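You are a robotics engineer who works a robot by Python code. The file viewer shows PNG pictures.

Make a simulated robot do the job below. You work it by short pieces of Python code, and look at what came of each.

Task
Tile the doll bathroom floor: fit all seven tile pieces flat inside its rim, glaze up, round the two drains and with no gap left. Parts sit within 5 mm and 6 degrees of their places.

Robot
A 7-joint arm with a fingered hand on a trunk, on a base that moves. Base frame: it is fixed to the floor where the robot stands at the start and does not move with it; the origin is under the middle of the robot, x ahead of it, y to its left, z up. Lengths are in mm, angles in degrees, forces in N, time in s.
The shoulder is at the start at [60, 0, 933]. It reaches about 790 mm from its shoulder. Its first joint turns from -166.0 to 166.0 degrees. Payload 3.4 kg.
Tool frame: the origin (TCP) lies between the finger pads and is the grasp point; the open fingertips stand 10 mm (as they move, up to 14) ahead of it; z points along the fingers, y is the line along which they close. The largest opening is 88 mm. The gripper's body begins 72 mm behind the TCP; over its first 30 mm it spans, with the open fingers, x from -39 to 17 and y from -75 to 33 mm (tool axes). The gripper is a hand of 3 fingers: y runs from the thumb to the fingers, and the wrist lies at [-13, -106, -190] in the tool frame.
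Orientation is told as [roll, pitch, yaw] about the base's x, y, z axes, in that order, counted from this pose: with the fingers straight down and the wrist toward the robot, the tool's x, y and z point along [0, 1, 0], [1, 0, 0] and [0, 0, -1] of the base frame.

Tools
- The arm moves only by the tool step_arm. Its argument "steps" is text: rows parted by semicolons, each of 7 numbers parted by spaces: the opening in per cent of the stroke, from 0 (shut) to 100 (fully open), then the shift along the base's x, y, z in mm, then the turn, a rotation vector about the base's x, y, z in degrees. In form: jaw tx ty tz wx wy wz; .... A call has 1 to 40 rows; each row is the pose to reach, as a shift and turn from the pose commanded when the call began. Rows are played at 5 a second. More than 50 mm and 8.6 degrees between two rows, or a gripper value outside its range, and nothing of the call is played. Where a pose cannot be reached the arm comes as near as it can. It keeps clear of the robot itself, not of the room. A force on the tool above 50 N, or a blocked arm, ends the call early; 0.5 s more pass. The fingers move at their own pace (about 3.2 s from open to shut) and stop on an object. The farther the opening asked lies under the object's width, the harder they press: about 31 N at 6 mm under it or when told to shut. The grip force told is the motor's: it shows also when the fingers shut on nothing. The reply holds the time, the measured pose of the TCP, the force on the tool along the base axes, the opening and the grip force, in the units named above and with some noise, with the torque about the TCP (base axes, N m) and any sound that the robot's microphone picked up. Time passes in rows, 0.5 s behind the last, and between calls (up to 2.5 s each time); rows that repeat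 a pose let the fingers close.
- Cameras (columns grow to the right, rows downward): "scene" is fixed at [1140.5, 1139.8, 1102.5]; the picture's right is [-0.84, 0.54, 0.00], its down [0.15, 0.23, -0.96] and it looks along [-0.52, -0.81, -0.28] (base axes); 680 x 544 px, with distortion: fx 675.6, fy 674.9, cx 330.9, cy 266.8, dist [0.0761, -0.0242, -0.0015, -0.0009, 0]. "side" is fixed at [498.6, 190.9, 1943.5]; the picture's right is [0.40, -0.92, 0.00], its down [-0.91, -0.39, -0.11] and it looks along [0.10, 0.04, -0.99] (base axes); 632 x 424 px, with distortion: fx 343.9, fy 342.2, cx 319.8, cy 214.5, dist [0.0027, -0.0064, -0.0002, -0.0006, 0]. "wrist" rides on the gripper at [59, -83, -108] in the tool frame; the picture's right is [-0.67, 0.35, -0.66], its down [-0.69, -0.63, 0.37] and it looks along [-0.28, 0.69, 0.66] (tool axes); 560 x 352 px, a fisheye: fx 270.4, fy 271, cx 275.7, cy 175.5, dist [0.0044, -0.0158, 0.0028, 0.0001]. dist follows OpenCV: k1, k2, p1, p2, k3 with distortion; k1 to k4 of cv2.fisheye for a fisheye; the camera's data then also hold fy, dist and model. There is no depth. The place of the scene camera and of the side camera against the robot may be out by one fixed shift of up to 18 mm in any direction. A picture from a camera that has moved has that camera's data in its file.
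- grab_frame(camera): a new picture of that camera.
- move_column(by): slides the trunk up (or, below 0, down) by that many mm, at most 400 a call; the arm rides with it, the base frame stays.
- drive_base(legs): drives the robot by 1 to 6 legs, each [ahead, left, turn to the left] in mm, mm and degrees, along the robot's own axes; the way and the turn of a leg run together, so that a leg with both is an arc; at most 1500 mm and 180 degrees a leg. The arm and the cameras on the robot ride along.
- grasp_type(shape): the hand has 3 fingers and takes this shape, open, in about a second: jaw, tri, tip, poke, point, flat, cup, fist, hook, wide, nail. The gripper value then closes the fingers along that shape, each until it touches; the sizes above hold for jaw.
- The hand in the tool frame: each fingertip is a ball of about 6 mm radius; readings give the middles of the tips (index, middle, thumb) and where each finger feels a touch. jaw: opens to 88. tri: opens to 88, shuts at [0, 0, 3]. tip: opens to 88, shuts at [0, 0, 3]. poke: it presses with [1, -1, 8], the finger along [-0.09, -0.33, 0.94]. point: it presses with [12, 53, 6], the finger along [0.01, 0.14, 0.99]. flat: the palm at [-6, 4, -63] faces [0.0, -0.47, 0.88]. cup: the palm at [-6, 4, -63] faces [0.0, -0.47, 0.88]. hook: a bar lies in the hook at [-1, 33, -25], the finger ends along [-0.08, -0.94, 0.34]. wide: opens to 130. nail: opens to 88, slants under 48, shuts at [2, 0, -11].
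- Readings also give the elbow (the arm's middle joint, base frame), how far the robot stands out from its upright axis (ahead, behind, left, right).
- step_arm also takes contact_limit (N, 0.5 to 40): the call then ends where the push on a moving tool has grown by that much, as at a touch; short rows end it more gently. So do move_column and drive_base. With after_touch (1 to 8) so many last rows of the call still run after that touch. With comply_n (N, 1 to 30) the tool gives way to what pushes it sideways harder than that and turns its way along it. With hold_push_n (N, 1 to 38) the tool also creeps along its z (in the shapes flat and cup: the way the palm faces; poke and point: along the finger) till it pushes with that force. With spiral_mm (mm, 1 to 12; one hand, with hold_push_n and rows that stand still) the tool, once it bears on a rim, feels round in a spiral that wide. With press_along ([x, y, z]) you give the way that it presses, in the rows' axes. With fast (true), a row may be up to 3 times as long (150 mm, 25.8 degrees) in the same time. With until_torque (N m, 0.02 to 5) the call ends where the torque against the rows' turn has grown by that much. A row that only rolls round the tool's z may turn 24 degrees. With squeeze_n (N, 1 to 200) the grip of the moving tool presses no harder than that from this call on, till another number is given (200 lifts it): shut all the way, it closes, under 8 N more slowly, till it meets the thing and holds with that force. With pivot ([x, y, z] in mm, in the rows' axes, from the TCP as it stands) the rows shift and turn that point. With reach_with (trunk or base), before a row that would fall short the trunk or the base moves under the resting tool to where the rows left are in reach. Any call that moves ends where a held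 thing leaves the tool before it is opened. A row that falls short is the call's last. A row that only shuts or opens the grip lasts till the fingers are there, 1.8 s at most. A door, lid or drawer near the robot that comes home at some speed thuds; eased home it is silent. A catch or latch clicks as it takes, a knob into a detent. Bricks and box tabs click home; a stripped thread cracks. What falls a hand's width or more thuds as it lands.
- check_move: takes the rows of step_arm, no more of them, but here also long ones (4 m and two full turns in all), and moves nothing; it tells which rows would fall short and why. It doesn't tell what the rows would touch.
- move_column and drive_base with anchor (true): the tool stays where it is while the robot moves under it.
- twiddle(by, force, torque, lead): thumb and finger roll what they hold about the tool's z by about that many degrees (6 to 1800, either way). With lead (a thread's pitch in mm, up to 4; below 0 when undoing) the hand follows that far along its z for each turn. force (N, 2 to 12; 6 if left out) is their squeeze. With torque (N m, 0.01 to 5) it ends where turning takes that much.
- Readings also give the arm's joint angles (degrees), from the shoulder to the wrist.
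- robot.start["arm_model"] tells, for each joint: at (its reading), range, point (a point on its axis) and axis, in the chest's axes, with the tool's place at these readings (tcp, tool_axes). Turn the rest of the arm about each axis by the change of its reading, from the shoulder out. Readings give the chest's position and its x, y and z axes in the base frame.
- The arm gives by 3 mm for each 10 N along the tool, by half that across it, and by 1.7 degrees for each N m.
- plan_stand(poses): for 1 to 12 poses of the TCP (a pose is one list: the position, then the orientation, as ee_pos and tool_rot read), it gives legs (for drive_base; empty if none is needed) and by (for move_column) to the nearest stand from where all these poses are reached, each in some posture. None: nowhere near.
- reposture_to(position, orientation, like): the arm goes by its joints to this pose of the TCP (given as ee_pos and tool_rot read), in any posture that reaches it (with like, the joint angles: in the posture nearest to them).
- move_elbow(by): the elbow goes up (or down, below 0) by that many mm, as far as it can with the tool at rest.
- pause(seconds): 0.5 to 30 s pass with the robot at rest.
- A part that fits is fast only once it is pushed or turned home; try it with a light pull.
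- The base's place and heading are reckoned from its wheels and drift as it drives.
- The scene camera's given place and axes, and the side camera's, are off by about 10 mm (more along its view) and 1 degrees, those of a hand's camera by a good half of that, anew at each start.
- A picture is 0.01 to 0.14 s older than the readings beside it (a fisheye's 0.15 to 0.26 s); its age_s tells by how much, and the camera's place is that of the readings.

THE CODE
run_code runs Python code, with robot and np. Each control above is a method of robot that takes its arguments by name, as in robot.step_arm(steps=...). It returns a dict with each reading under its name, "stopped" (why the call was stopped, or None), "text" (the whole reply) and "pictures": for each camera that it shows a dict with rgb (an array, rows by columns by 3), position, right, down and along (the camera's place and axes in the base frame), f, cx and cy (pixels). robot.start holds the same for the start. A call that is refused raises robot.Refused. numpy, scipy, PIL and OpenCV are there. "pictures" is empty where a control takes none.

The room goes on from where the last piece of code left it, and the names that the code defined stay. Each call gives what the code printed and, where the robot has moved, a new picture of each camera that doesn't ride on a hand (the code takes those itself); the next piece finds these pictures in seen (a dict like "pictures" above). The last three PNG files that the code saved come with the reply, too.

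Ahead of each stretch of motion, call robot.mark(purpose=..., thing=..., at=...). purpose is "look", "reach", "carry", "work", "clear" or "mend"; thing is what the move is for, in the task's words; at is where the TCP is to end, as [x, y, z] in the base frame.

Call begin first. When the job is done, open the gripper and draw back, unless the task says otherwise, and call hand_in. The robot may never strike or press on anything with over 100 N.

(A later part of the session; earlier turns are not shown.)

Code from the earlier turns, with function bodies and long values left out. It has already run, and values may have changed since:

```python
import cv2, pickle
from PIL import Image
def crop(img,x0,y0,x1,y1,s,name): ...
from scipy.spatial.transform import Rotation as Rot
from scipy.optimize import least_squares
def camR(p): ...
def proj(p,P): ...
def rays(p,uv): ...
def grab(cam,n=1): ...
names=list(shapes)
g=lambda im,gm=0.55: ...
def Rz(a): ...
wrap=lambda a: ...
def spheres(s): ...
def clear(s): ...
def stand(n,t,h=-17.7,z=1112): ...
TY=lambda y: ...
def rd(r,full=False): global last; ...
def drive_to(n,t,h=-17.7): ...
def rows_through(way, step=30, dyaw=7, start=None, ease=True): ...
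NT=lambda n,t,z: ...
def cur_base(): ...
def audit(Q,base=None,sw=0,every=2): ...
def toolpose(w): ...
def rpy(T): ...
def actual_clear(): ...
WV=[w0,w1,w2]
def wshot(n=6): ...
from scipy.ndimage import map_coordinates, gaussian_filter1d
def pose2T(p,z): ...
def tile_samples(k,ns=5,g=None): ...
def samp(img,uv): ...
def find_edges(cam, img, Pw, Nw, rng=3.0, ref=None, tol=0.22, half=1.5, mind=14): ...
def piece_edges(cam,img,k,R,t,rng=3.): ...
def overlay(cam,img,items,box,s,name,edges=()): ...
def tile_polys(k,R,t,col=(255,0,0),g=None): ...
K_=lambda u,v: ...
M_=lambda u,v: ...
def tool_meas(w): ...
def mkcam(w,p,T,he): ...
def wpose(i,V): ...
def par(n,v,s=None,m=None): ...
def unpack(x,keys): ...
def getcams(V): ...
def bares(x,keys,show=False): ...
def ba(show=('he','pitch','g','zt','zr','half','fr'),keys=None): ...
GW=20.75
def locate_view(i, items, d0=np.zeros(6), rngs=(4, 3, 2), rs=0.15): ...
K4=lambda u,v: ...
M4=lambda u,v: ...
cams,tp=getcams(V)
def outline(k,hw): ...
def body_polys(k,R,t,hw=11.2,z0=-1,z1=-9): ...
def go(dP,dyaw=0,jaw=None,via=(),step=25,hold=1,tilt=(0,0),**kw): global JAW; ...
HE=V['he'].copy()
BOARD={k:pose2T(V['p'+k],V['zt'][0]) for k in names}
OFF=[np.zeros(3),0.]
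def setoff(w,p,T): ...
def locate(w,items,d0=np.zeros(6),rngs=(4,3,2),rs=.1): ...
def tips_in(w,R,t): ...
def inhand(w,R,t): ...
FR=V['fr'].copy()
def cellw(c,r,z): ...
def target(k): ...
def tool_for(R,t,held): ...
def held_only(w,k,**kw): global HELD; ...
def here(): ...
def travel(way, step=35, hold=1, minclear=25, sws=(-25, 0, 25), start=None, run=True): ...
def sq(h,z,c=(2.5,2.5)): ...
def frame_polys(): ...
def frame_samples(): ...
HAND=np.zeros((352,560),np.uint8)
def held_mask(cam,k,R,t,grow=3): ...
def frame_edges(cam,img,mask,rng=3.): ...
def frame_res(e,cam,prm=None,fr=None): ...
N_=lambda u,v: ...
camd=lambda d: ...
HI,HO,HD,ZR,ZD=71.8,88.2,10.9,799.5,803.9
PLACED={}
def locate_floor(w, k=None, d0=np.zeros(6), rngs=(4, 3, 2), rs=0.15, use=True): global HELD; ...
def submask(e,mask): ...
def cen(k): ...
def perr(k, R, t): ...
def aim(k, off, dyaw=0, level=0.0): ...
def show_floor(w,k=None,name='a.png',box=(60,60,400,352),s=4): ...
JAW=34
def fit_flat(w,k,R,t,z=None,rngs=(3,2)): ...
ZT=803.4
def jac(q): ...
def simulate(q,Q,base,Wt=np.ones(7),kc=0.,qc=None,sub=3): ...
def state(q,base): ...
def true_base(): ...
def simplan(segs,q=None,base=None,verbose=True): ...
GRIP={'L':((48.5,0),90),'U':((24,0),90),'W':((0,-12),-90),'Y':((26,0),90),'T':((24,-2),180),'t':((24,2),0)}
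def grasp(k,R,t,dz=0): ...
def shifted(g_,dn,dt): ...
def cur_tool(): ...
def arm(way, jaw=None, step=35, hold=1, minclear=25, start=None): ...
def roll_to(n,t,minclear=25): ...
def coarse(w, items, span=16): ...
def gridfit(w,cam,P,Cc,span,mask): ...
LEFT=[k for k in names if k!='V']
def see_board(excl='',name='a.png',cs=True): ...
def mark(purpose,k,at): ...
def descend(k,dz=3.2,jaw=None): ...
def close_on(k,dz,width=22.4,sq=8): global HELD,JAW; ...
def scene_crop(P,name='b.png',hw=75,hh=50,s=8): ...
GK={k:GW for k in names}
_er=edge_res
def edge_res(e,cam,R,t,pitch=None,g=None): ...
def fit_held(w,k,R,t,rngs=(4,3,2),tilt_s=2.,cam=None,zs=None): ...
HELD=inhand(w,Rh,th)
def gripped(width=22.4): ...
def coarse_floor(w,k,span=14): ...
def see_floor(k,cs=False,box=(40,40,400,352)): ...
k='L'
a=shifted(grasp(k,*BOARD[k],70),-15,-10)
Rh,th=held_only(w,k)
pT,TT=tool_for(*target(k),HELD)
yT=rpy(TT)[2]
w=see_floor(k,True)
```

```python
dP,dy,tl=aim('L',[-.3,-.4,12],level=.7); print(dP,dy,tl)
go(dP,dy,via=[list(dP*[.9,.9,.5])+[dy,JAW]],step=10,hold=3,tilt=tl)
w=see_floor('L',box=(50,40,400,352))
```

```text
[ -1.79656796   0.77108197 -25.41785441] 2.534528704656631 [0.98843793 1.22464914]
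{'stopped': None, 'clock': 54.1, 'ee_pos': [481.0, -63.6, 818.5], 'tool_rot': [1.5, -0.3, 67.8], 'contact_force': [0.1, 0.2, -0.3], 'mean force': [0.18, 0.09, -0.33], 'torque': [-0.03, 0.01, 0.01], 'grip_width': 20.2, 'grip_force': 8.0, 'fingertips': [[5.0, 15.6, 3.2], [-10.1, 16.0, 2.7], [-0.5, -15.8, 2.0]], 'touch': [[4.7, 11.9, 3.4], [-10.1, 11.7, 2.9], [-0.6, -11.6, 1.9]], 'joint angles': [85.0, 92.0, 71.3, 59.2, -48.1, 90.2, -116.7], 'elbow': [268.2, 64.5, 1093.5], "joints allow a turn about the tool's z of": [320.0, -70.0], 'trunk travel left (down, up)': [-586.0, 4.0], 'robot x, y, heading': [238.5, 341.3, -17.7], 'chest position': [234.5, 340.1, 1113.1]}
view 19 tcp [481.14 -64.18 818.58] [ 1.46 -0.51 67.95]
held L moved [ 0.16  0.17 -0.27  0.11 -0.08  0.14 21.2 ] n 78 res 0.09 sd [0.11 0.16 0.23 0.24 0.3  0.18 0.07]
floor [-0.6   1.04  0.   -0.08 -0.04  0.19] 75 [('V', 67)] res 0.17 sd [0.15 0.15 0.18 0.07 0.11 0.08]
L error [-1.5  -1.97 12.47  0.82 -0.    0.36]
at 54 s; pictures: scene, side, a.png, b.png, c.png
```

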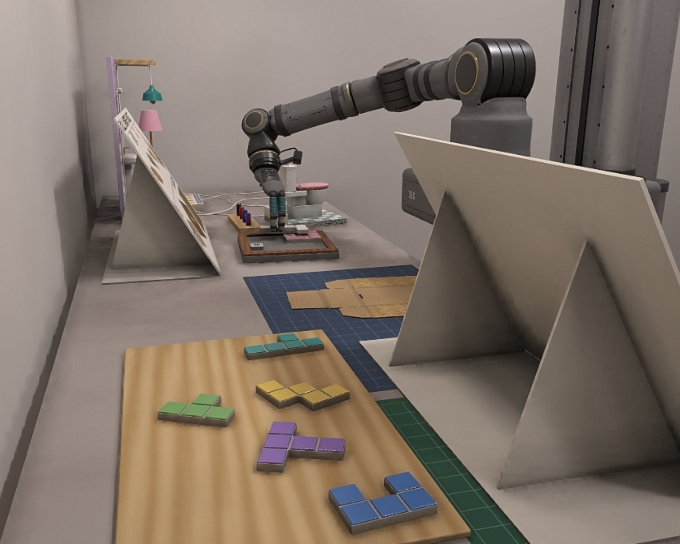

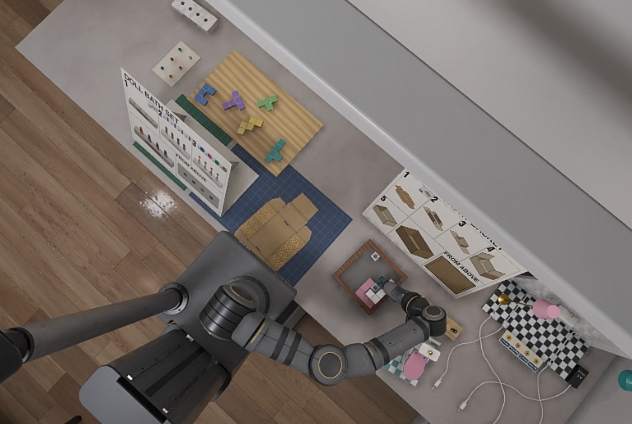

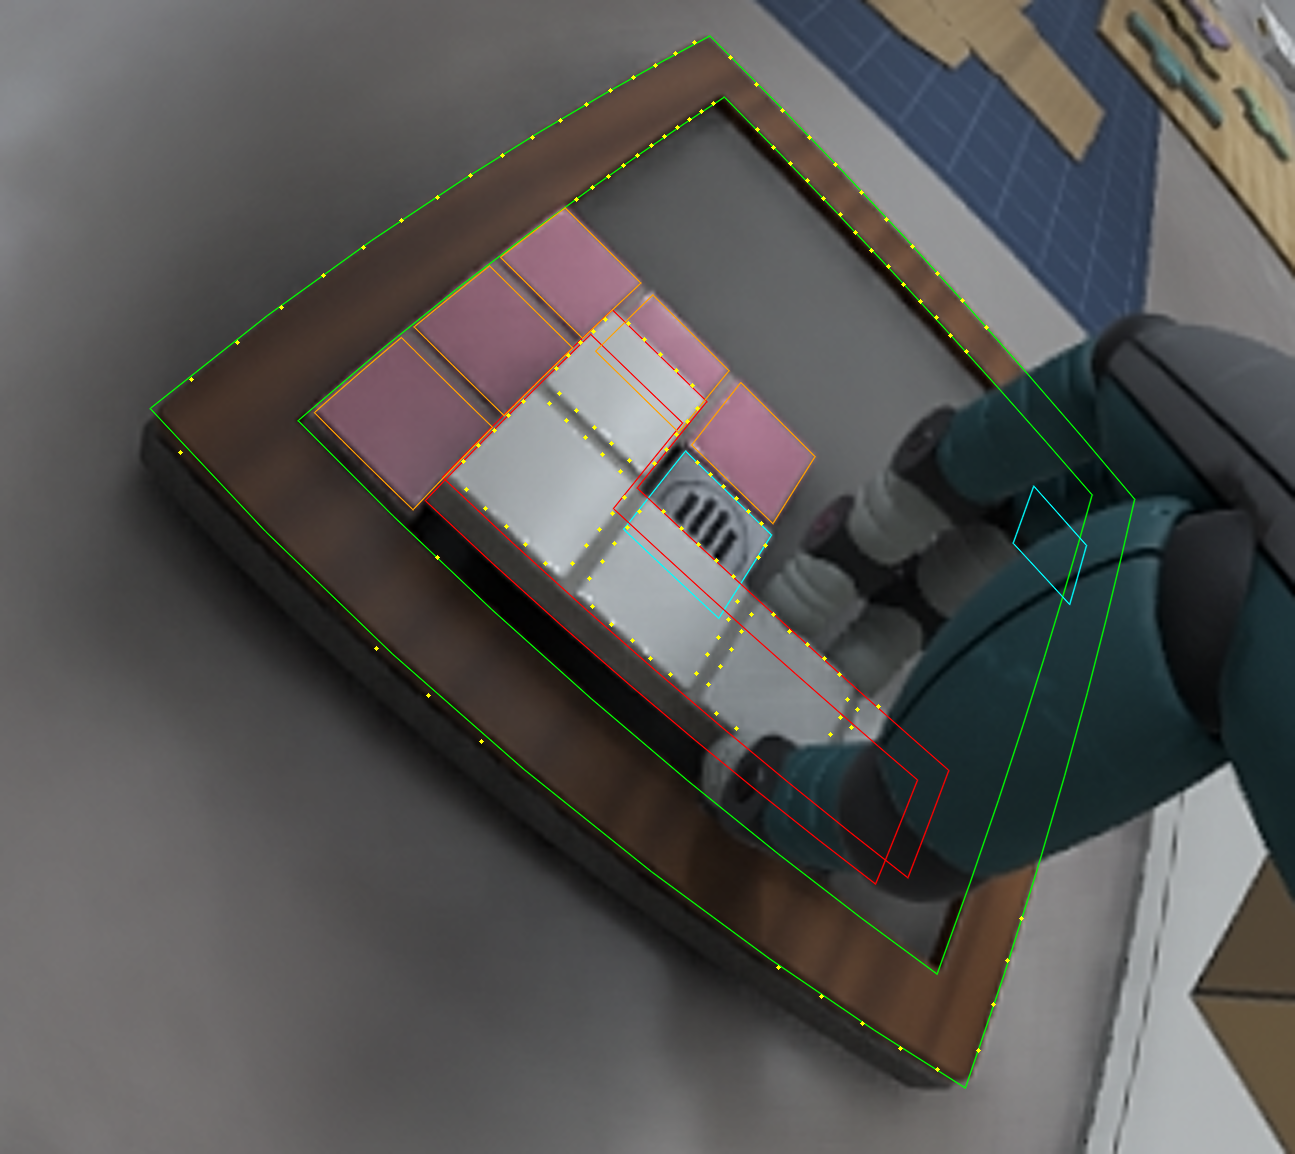

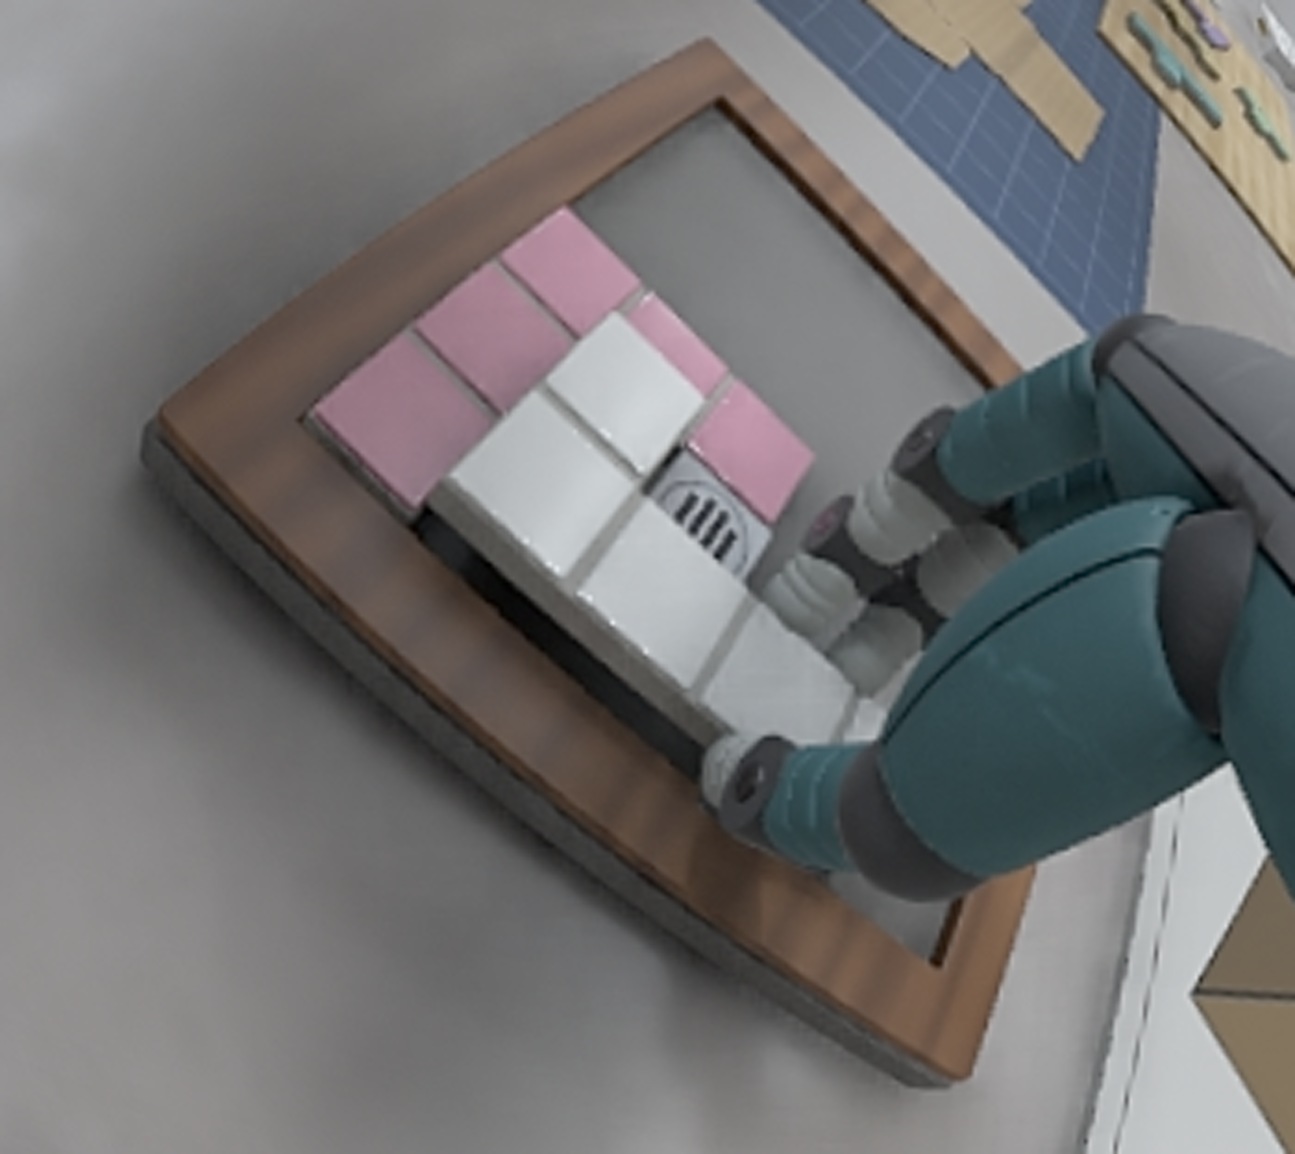

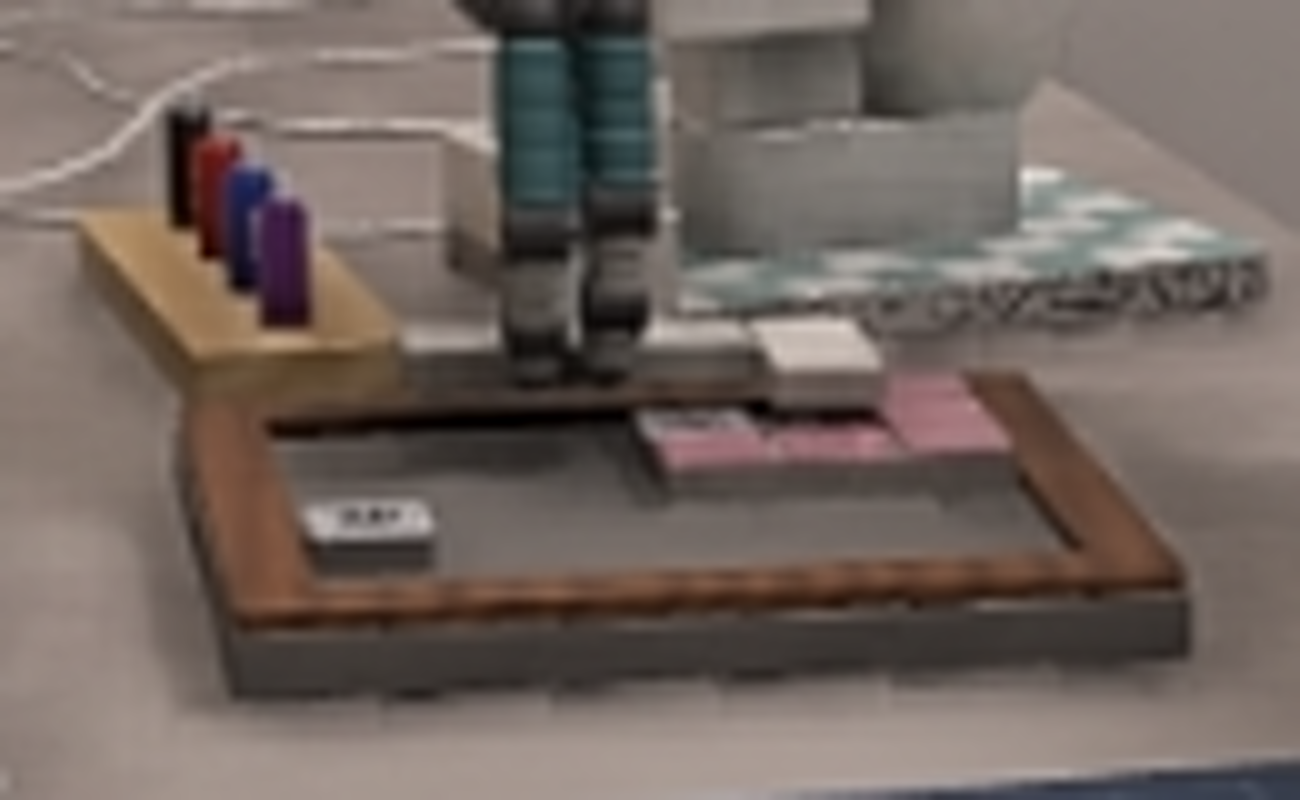

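```python
def frame_edges(cam,img,mask,rng=3.):
    sm=frame_samples(); Rf=Rz(FR[2]); Pw=sm[:,:3]@Rf.T+[FR[0],FR[1],0]; Nw=sm[:,3:6]@Rf.T
    Tw=np.cross(Nw,[0,0,1.]); u0=proj(cam,Pw); ut=proj(cam,Pw+Tw)-u0; un=proj(cam,Pw+Nw)-u0
    nn=np.c_[-ut[:,1],ut[:,0]]; nn/=np.linalg.norm(nn,axis=1)[:,None]; sc=(nn*un).sum(1); nn*=np.sign(sc)[:,None]; sc=np.abs(sc)
    ss=np.arange(-rng-1,rng+1.01,.1); prof=sum(samp(img,u0[:,None]+ss[None,:,None]*nn[:,None]+ut[:,None]*a) for a in np.linspace(-2.5,2.5,11))/11
    idx=[];uv=[]
    for i in range(len(sm)):
        x,y=u0[i]
        if not(4<x<555 and 4<y<347) or mask[int(y),int(x)] or np.hypot(x-276,y-176)>290: continue
        c=prof[i,:8].mean(0)
        if sm[i,7]<2 and not(c[0]>c[1]*1.1 and c[1]>c[2]*1.02): continue
        f=prof[i].mean(1) if sm[i,7]==2 else prof[i,:,0]-prof[i,:,2]
        gq=-gaussian_filter1d(f,5,order=1,mode='nearest')*10; j=10+np.argmax(gq[10:-10])
        if gq[j]<(12 if sm[i,7]==2 else max(2,.2*f[:8].mean())) or j in(10,len(ss)-11): continue
        a=np.clip(gq[j-10:j+11]-gq[j]*.5,0,None); idx.append(i); uv.append(u0[i]+(a@ss[j-10:j+11]/a.sum())*nn[i])
    uv=np.array(uv).reshape(-1,2); face=((cam['position']-Pw)*Nw).sum(1)/(cam['position']-Pw)[:,2]
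    return dict(k='F',sm=sm[idx],uv=uv,sc=sc[idx],rc=rays(cam,uv)@camR(cam).T,face=face[idx])
def rect(w,z,name,s=6,h=100,polys=(),gm=.6,c=(0,0)):
    xs=(np.arange(2*h*s)+.5)/s-h; Xg,Yg=np.meshgrid(xs+c[0],-xs+c[1]); P=np.c_[Xg.ravel(),Yg.ravel(),np.zeros(Xg.size)]@Rz(FR[2]).T+[FR[0],FR[1],z]
    u=proj(w['cam'],P).reshape(2*h*s,2*h*s,2).astype(np.float32); im=g(cv2.remap(w['f32'],u[...,0],u[...,1],cv2.INTER_CUBIC),gm).copy()
    for poly,col in polys:
        q=((poly-[FR[0],FR[1],0])@Rz(FR[2]))[:,:2]-c; cv2.polylines(im,[(((q*[1,-1]+h)*s-.5)*16).astype(np.int32)],True,col,1,cv2.LINE_AA,4)
    if name: Image.fromarray(im).save(name)
    return im
def placed_mask(cam,grow=2):
    m=np.zeros((352,560),np.uint8)
    for kk,(R,t) in PLACED.items():
        for z in (0,-2,-4.4):
            o=(outline(kk,11.2)+[0,0,z])@R.T+t; Pp=np.concatenate([np.linspace(a,b,8) for a,b in zip(o,np.roll(o,-1,0))]); cv2.fillPoly(m,[proj(cam,Pp).round().astype(np.int32)],1)
    return cv2.dilate(m,np.ones((2*grow+1,)*2,np.uint8))
vs=[9,10,11,12,13,18,19]; EF={}; EV={}
for i in vs:
    w=WV[i]; EF[i]=frame_edges(w['cam'],w['f32'],w['mask']|(placed_mask(w['cam'],1) if i>12 else 0),2.5)
    if i>=12: EV[i]=submask(piece_edges(w['cam'],w['f32'],'V',*PLACED['V'],2.5),w['mask'] if i>12 else HAND*0)
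def bev(face,a,b): t=np.abs(face); return np.where(face<0,-a*(1+t-np.sqrt(1+t*t)),b*t)
def pface(e,cam,R,t): v=(cam['position']-t)@R-e['sm'][:,:3]; return (v*e['sm'][:,3:6]).sum(1)/v[:,2]
def jres(x,show=False):
    hi,ho,hd,zd,zt,gv,a,b,a2,b2=x[:10]; Rv=Rz(x[12])@target('V')[0]; tvv=np.r_[target('V')[1][:2],zt]+Rz(FR[2])@[x[10],x[11],0]; r=[[(a-.5)/.5,b/.4,(a2-.3)/.4,b2/.4]]
    for j,i in enumerate(vs):
        d=x[13+6*j:19+6*j]; w=WV[i]; p,T=w['tool']; T2=Rot.from_rotvec(np.radians(d[3:])).as_matrix()@T; cam=mkcam(w,p+d[:3],T2,HE); e=EF[i]
        r.append((rpy(T2)-rpy(tool_meas(w)[1]))[:2]/.2)
        rr=frame_res(e,cam,[hi,ho,hd,ZR,zd])-np.where(e['sm'][:,7]<2,bev(e['face'],a,b),bev(e['face'],a2,b2))*e['sc']; r.append(rr/.25)
        if i in EV: ev=EV[i]; r.append((edge_res(ev,cam,Rv,tvv,g=gv)-bev(pface(ev,cam,Rv,tvv),a2,b2)*ev['sc'])/.3)
        if show:
            print(i,d.round(2),'z vs reading',(p[2]+d[2]-tool_meas(w)[0][2]).round(2),(rpy(T2)-rpy(tool_meas(w)[1])).round(2),[(ty,nrm,int(m.sum()),float(np.median(rr[m]).round(2))) for ty in range(3) for nrm in ([1,0],[-1,0],[0,1],[0,-1]) for m in [(e['sm'][:,7]==ty)&(e['sm'][:,3:5]==nrm).all(1)] if m.any() and abs(np.median(rr[m]))>.2])
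    return np.concatenate(r)
r=least_squares(jres,np.r_[HI,HO,HD,ZD,ZT,21,.5,0,.3,0,.5,-.5,0,np.zeros(6*len(vs))],loss='soft_l1'); jres(r.x,True); xj=r.x
print(r.x[:13].round(2)); print(np.sqrt(np.diag(np.linalg.inv(r.jac.T@r.jac)))[:13].round(2),np.median(np.abs(r.fun))*.25)
rect(WV[19],ZR,'a.png',polys=frame_polys()[:2]); rect(WV[13],ZT,'b.png',s=12,h=50,c=(36,-36),polys=[(sq(11.2,ZD,(4,3)),(0,255,255)),(outline('V',11.2)@target('V')[0].T+target('V')[1],(255,0,0))])
```

```text
9 [-1.72 -0.64  2.72 -0.05 -0.04 -0.02] z vs reading 2.72 [-0.21  0.02  0.43] [(0, [1, 0], 5, -0.27), (0, [0, -1], 1, -0.61)]
10 [-1.85 -0.63  2.25 -0.   -0.08 -0.09] z vs reading 2.52 [-0.11  0.05  0.37] [(0, [0, -1], 2, -0.9)]
11 [-1.8  -0.68  2.11  0.01  0.02 -0.05] z vs reading 2.89 [-0.04  0.08  0.4 ] [(0, [0, -1], 3, -0.57)]
12 [-1.87 -0.69  2.36 -0.03  0.1  -0.08] z vs reading 2.0 [-0.03  0.22  0.33] [(0, [0, -1], 2, -0.84), (1, [-1, 0], 5, 0.21)]
13 [-1.96 -0.65  2.43  0.05 -0.18 -0.05] z vs reading 0.89 [-0.2   0.    0.43] []
18 [-1.77 -1.32  2.65 -0.11 -0.11 -0.19] z vs reading 1.65 [-0.18  0.11  0.29] [(0, [-1, 0], 11, 0.33), (1, [1, 0], 17, 0.3), (1, [0, 1], 2, -0.44)]
19 [-1.62 -1.37  2.53 -0.1  -0.06 -0.22] z vs reading 2.53 [-0.17  0.13  0.45] [(0, [-1, 0], 9, 0.91), (1, [1, 0], 15, 0.92), (2, [0, 1], 1, -0.44)]
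[ 72.77  89.45  11.5  803.66 805.54  21.07  -0.56  -0.15   0.41  -0.08
   1.55  -1.52   0.22]
[0.11 0.12 0.07 0.34 0.44 0.1  0.6  0.3  0.35 0.21 0.12 0.11 0.07] 0.11903621212072021
at 54 s; pictures: a.png, b.png
```

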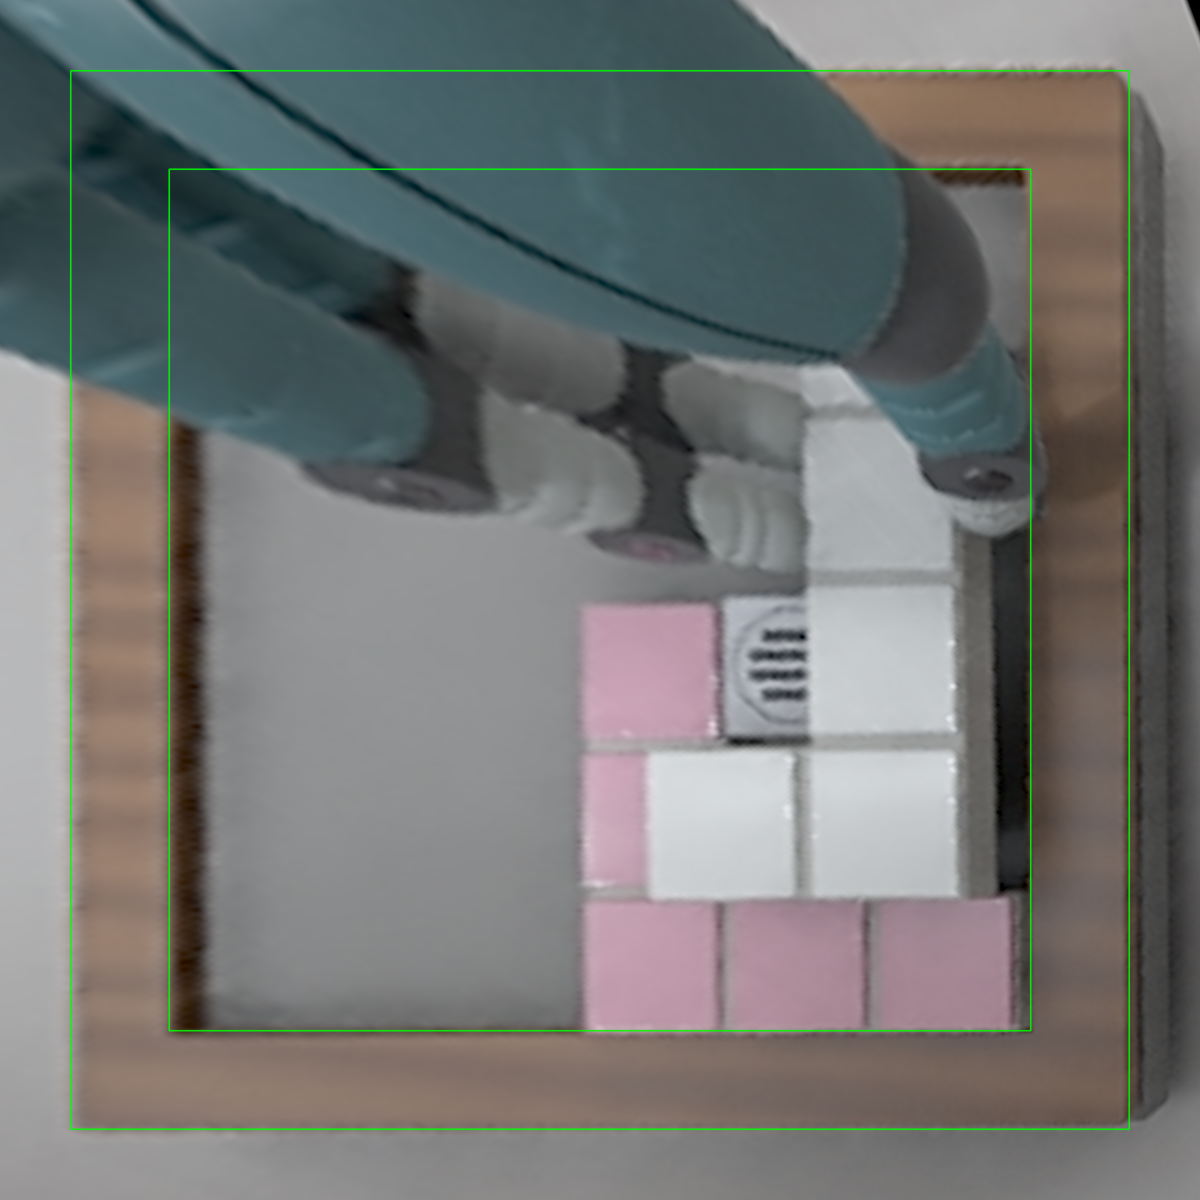

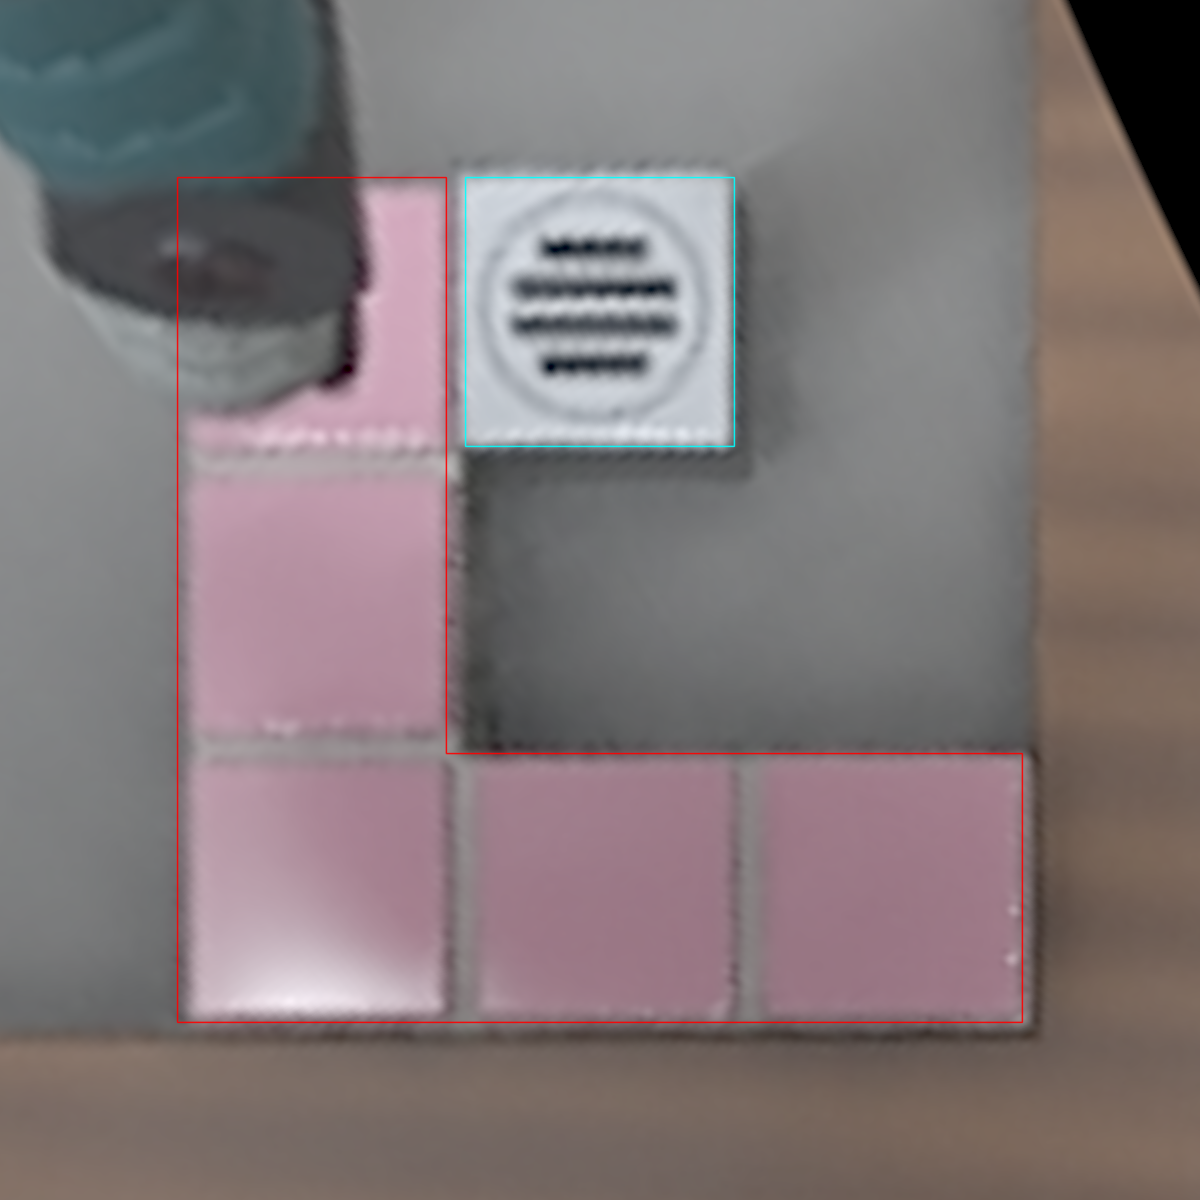

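```python
_fe=frame_edges
def frame_edges(cam,img,mask,rng=3.):
    e=_fe(cam,img,mask|placed_mask(cam,1) if USEPM else mask,rng); m=(e['face']<.08)|(e['sm'][:,7]==2)
    return {a:(b[m] if a!='k' else b) for a,b in e.items()}
for i in vs: USEPM=i>12; EF[i]=frame_edges(WV[i]['cam'],WV[i]['f32'],WV[i]['mask'],2.5)
USEPM=True
for con in (100,.3):
    r=least_squares(lambda x:np.r_[jres(x),(x[4]-ZR-5.6)/con],xj,loss='soft_l1')
    print(r.x[:13].round(2)); print(np.sqrt(np.diag(np.linalg.inv(r.jac.T@r.jac)))[:13].round(2),np.median(np.abs(r.fun))*.25)
jres(r.x,True); xj=r.x
HI,HO,HD,ZD,ZT=xj[:5]; BV=xj[6:10]; GK['V']=xj[5]
dzz=2.; ZR-=dzz; ZD-=dzz; ZT-=dzz
PLACED['V']=(Rz(xj[12])@target('V')[0],target('V')[1]+Rz(FR[2])@[xj[10],xj[11],0])
_fr=frame_res
def frame_res(e,cam,prm=None,fr=None): return _fr(e,cam,prm,fr)-np.where(e['sm'][:,7]<2,bev(e['face'],BV[0],BV[1]),bev(e['face'],BV[2],BV[3]))*e['sc']
def edge_res(e,cam,R,t,pitch=None,g=None): return _er(e,cam,R,t,pitch,g or GK[e['k']])-bev(pface(e,cam,R,t),BV[2],BV[3])*e['sc']
for kk in names:
    if kk!='V': GK[kk]+=.2
w=WV[19]; locate_floor(w,'L'); locate_floor(w,'L')
def held_polys(w,k,z=-8.9): return [((outline(k,11.2)+[0,0,z])@w['held'][0].T+w['held'][1],(255,0,0))]
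rect(w,ZT-.9,'a.png',s=7,h=90,polys=frame_polys()[1:]+held_polys(w,'L')+[(outline('V',11.2)@PLACED['V'][0].T+PLACED['V'][1],(255,160,0))])
```

```text
[ 72.34  88.96  11.32 802.94 804.07  20.99   0.68   0.41   0.16  -0.06
   1.22  -1.14   0.24]
[0.11 0.12 0.07 0.3  0.39 0.1  0.47 0.62 0.35 0.21 0.13 0.1  0.07] 0.09846244716910367
[ 72.42  89.03  11.35 803.22 804.5   21.01   0.29   0.33   0.35   0.04
   1.3   -1.2    0.23]
[0.1  0.12 0.06 0.29 0.36 0.09 0.46 0.55 0.33 0.2  0.13 0.1  0.07] 0.0978097910890179
9 [-1.23 -0.49  1.38  0.03 -0.12 -0.02] z vs reading 1.38 [-0.25 -0.09  0.43] []
10 [-1.3  -0.44  1.03  0.07 -0.2  -0.08] z vs reading 1.31 [-0.19 -0.07  0.37] []
11 [-1.16 -0.48  0.89  0.1  -0.15 -0.02] z vs reading 1.67 [-0.15 -0.08  0.44] []
12 [-1.32 -0.48  1.11  0.06 -0.11 -0.11] z vs reading 0.75 [-0.18  0.05  0.3 ] []
13 [-1.46 -0.53  0.98  0.13 -0.28 -0.04] z vs reading -0.56 [-0.25 -0.11  0.44] []
18 [-1.32 -1.24  1.61 -0.04 -0.12 -0.11] z vs reading 0.61 [-0.16  0.05  0.37] []
19 [-1.25 -1.51  1.47  0.06 -0.01 -0.18] z vs reading 1.47 [-0.06 -0.    0.49] []
held L moved [ 0.03  0.03  0.1   0.08 -0.08  0.01 21.29] n 78 res 0.1 sd [0.11 0.16 0.23 0.24 0.3  0.18 0.07]
floor [-1.28 -1.56 -0.53 -0.03 -0.04 -0.19] 44 [('V', 69)] res 0.08 sd [0.14 0.14 0.16 0.06 0.11 0.09]
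L error [ 0.34 -2.51 12.96  0.84  0.15  0.18]
held L moved [-0.   -0.    0.    0.   -0.   -0.   21.29] n 78 res 0.1 sd [0.11 0.16 0.23 0.24 0.3  0.18 0.07]
floor [-0.   -0.01 -0.52 -0.03 -0.04 -0.  ] 44 [('V', 69)] res 0.07 sd [0.14 0.14 0.16 0.06 0.11 0.09]
L error [ 0.35 -2.5  12.97  0.84  0.15  0.18]
at 54 s; pictures: a.png
```

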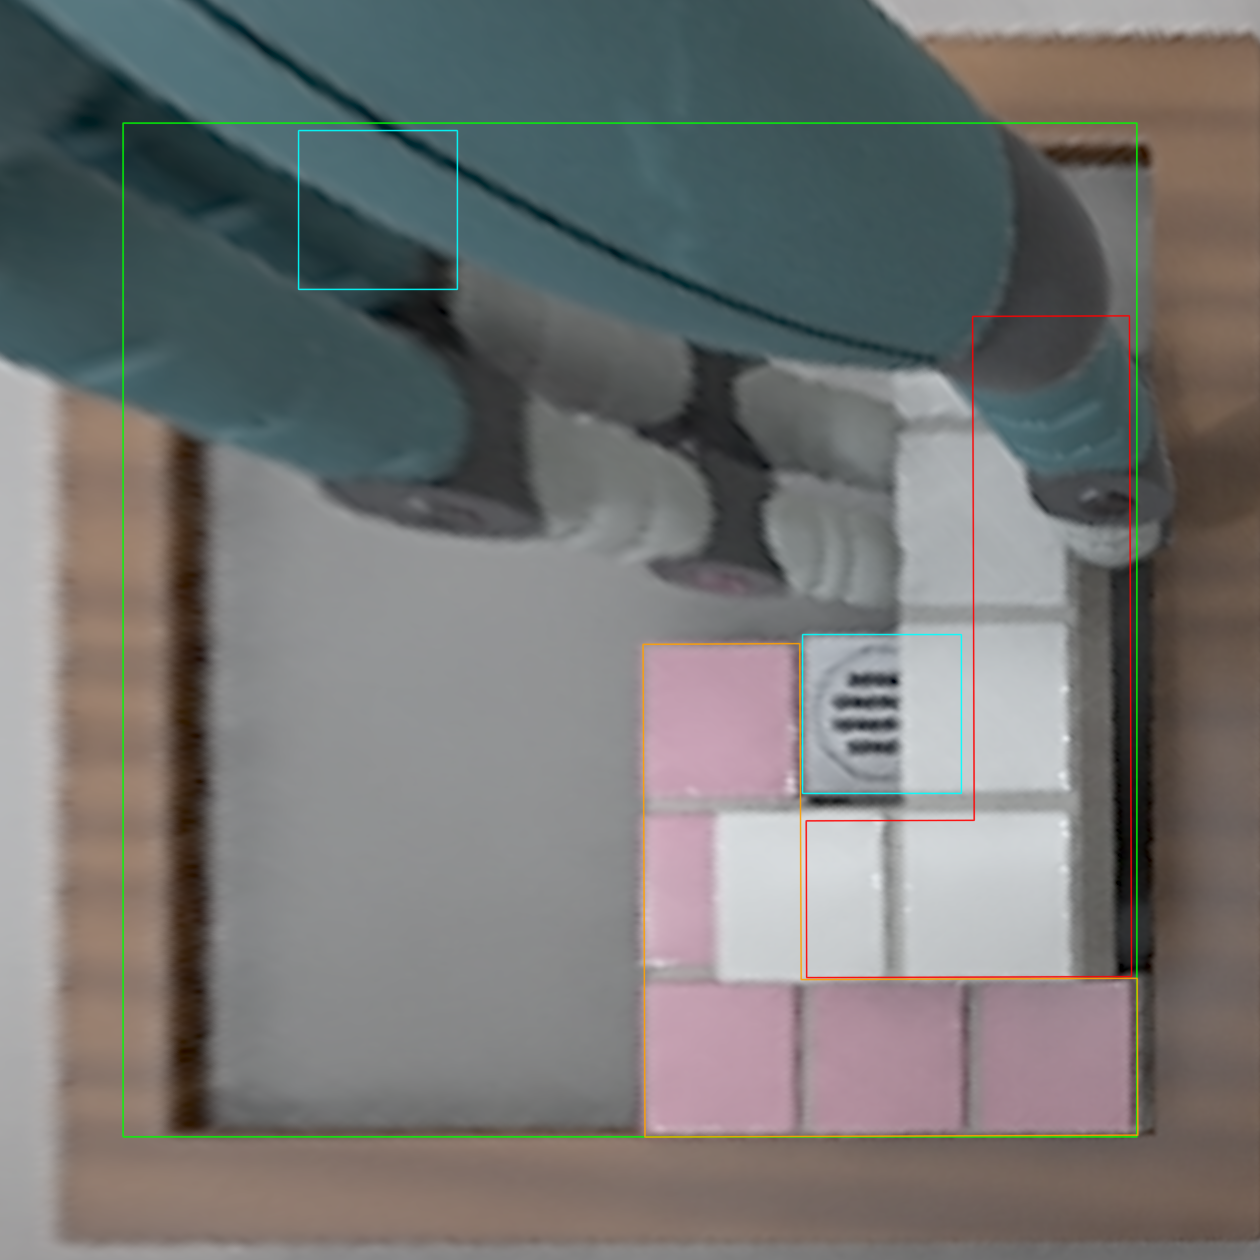

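```python
ZR+=.8; ZD+=.8; ZT+=.8; PLACED['V']=(PLACED['V'][0],PLACED['V'][1]+[0,0,.8]); locate_floor(WV[19],'L')
def plan_view(w,k,name='a.png',z=None):
    rect(w,ZT-.9 if z is None else z,name,s=7,h=90,polys=frame_polys()[1:]+(held_polys(w,k) if k else [])+[(outline(kk,11.2)@R.T+t,(255,160,0)) for kk,(R,t) in PLACED.items()])
def see_floor(k,cs=False,box=(40,40,400,352)):
    w=wshot(); locate_floor(w,k,d0=coarse_floor(w,k) if cs else np.zeros(6)); plan_view(w,k); crop(g(w['f32'],.7),*box,3.7,'b.png'); scene_crop(np.r_[FR[:2],815],'c.png',65,40,8)
    print('force in floor axes',(Rz(FR[2]).T@last.get('mean force',last['contact_force'])).round(1)); return w
d1,dy,_=aim('L',[1.4,-.7,10.5]); d2,dy,_=aim('L',[.8,-.7,5.8])
go(d2,dy,via=[list(d1)+[dy,JAW]],step=3,hold=2,contact_limit=2.5)
w=see_floor('L')
```

```text
held L moved [ 0.   -0.   -0.    0.    0.    0.   21.29] n 78 res 0.1 sd [0.11 0.16 0.23 0.24 0.3  0.18 0.07]
floor [-0.    0.    0.28 -0.03 -0.04 -0.  ] 44 [('V', 69)] res 0.07 sd [0.14 0.14 0.16 0.06 0.11 0.09]
L error [ 0.34 -2.51 12.97  0.84  0.15  0.18]
{'stopped': None, 'clock': 55.7, 'ee_pos': [483.2, -63.9, 810.4], 'tool_rot': [1.4, -0.6, 67.8], 'contact_force': [0.4, -0.1, -0.9], 'mean force': [-0.08, -0.11, -0.87], 'torque': [0.01, -0.04, -0.01], 'grip_width': 20.2, 'grip_force': 8.4, 'fingertips': [[5.0, 15.6, 3.2], [-10.1, 16.0, 2.7], [-0.5, -15.8, 2.0]], 'touch': [[5.6, 12.8, 3.2], [-10.0, 12.2, 3.6], [-1.2, -11.0, 2.3]], 'joint angles': [84.0, 92.9, 70.8, 57.4, -48.3, 90.0, -117.6], 'elbow': [271.7, 64.1, 1090.4], "joints allow a turn about the tool's z of": [320.0, -70.0], 'trunk travel left (down, up)': [-586.0, 4.0], 'robot x, y, heading': [238.5, 341.3, -17.7], 'chest position': [234.5, 340.1, 1113.1]}
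view 20 tcp [482.98 -65.65 810.99] [ 1.55 -0.51 67.85]
held L moved [-0.12 -0.14  0.23 -0.2   0.08 -0.06 21.33] n 78 res 0.12 sd [0.11 0.15 0.22 0.24 0.29 0.19 0.07]
floor [-0.62 -1.12  1.01 -0.17 -0.03  0.11] 38 [('V', 75)] res 0.07 sd [0.14 0.22 0.15 0.07 0.09 0.09]
L error [ 1.84 -0.5   6.08  0.87 -0.08  0.17]
force in floor axes [ 0.1 -0.  -0.9]
at 56 s; pictures: scene, side, a.png, b.png, c.png
```

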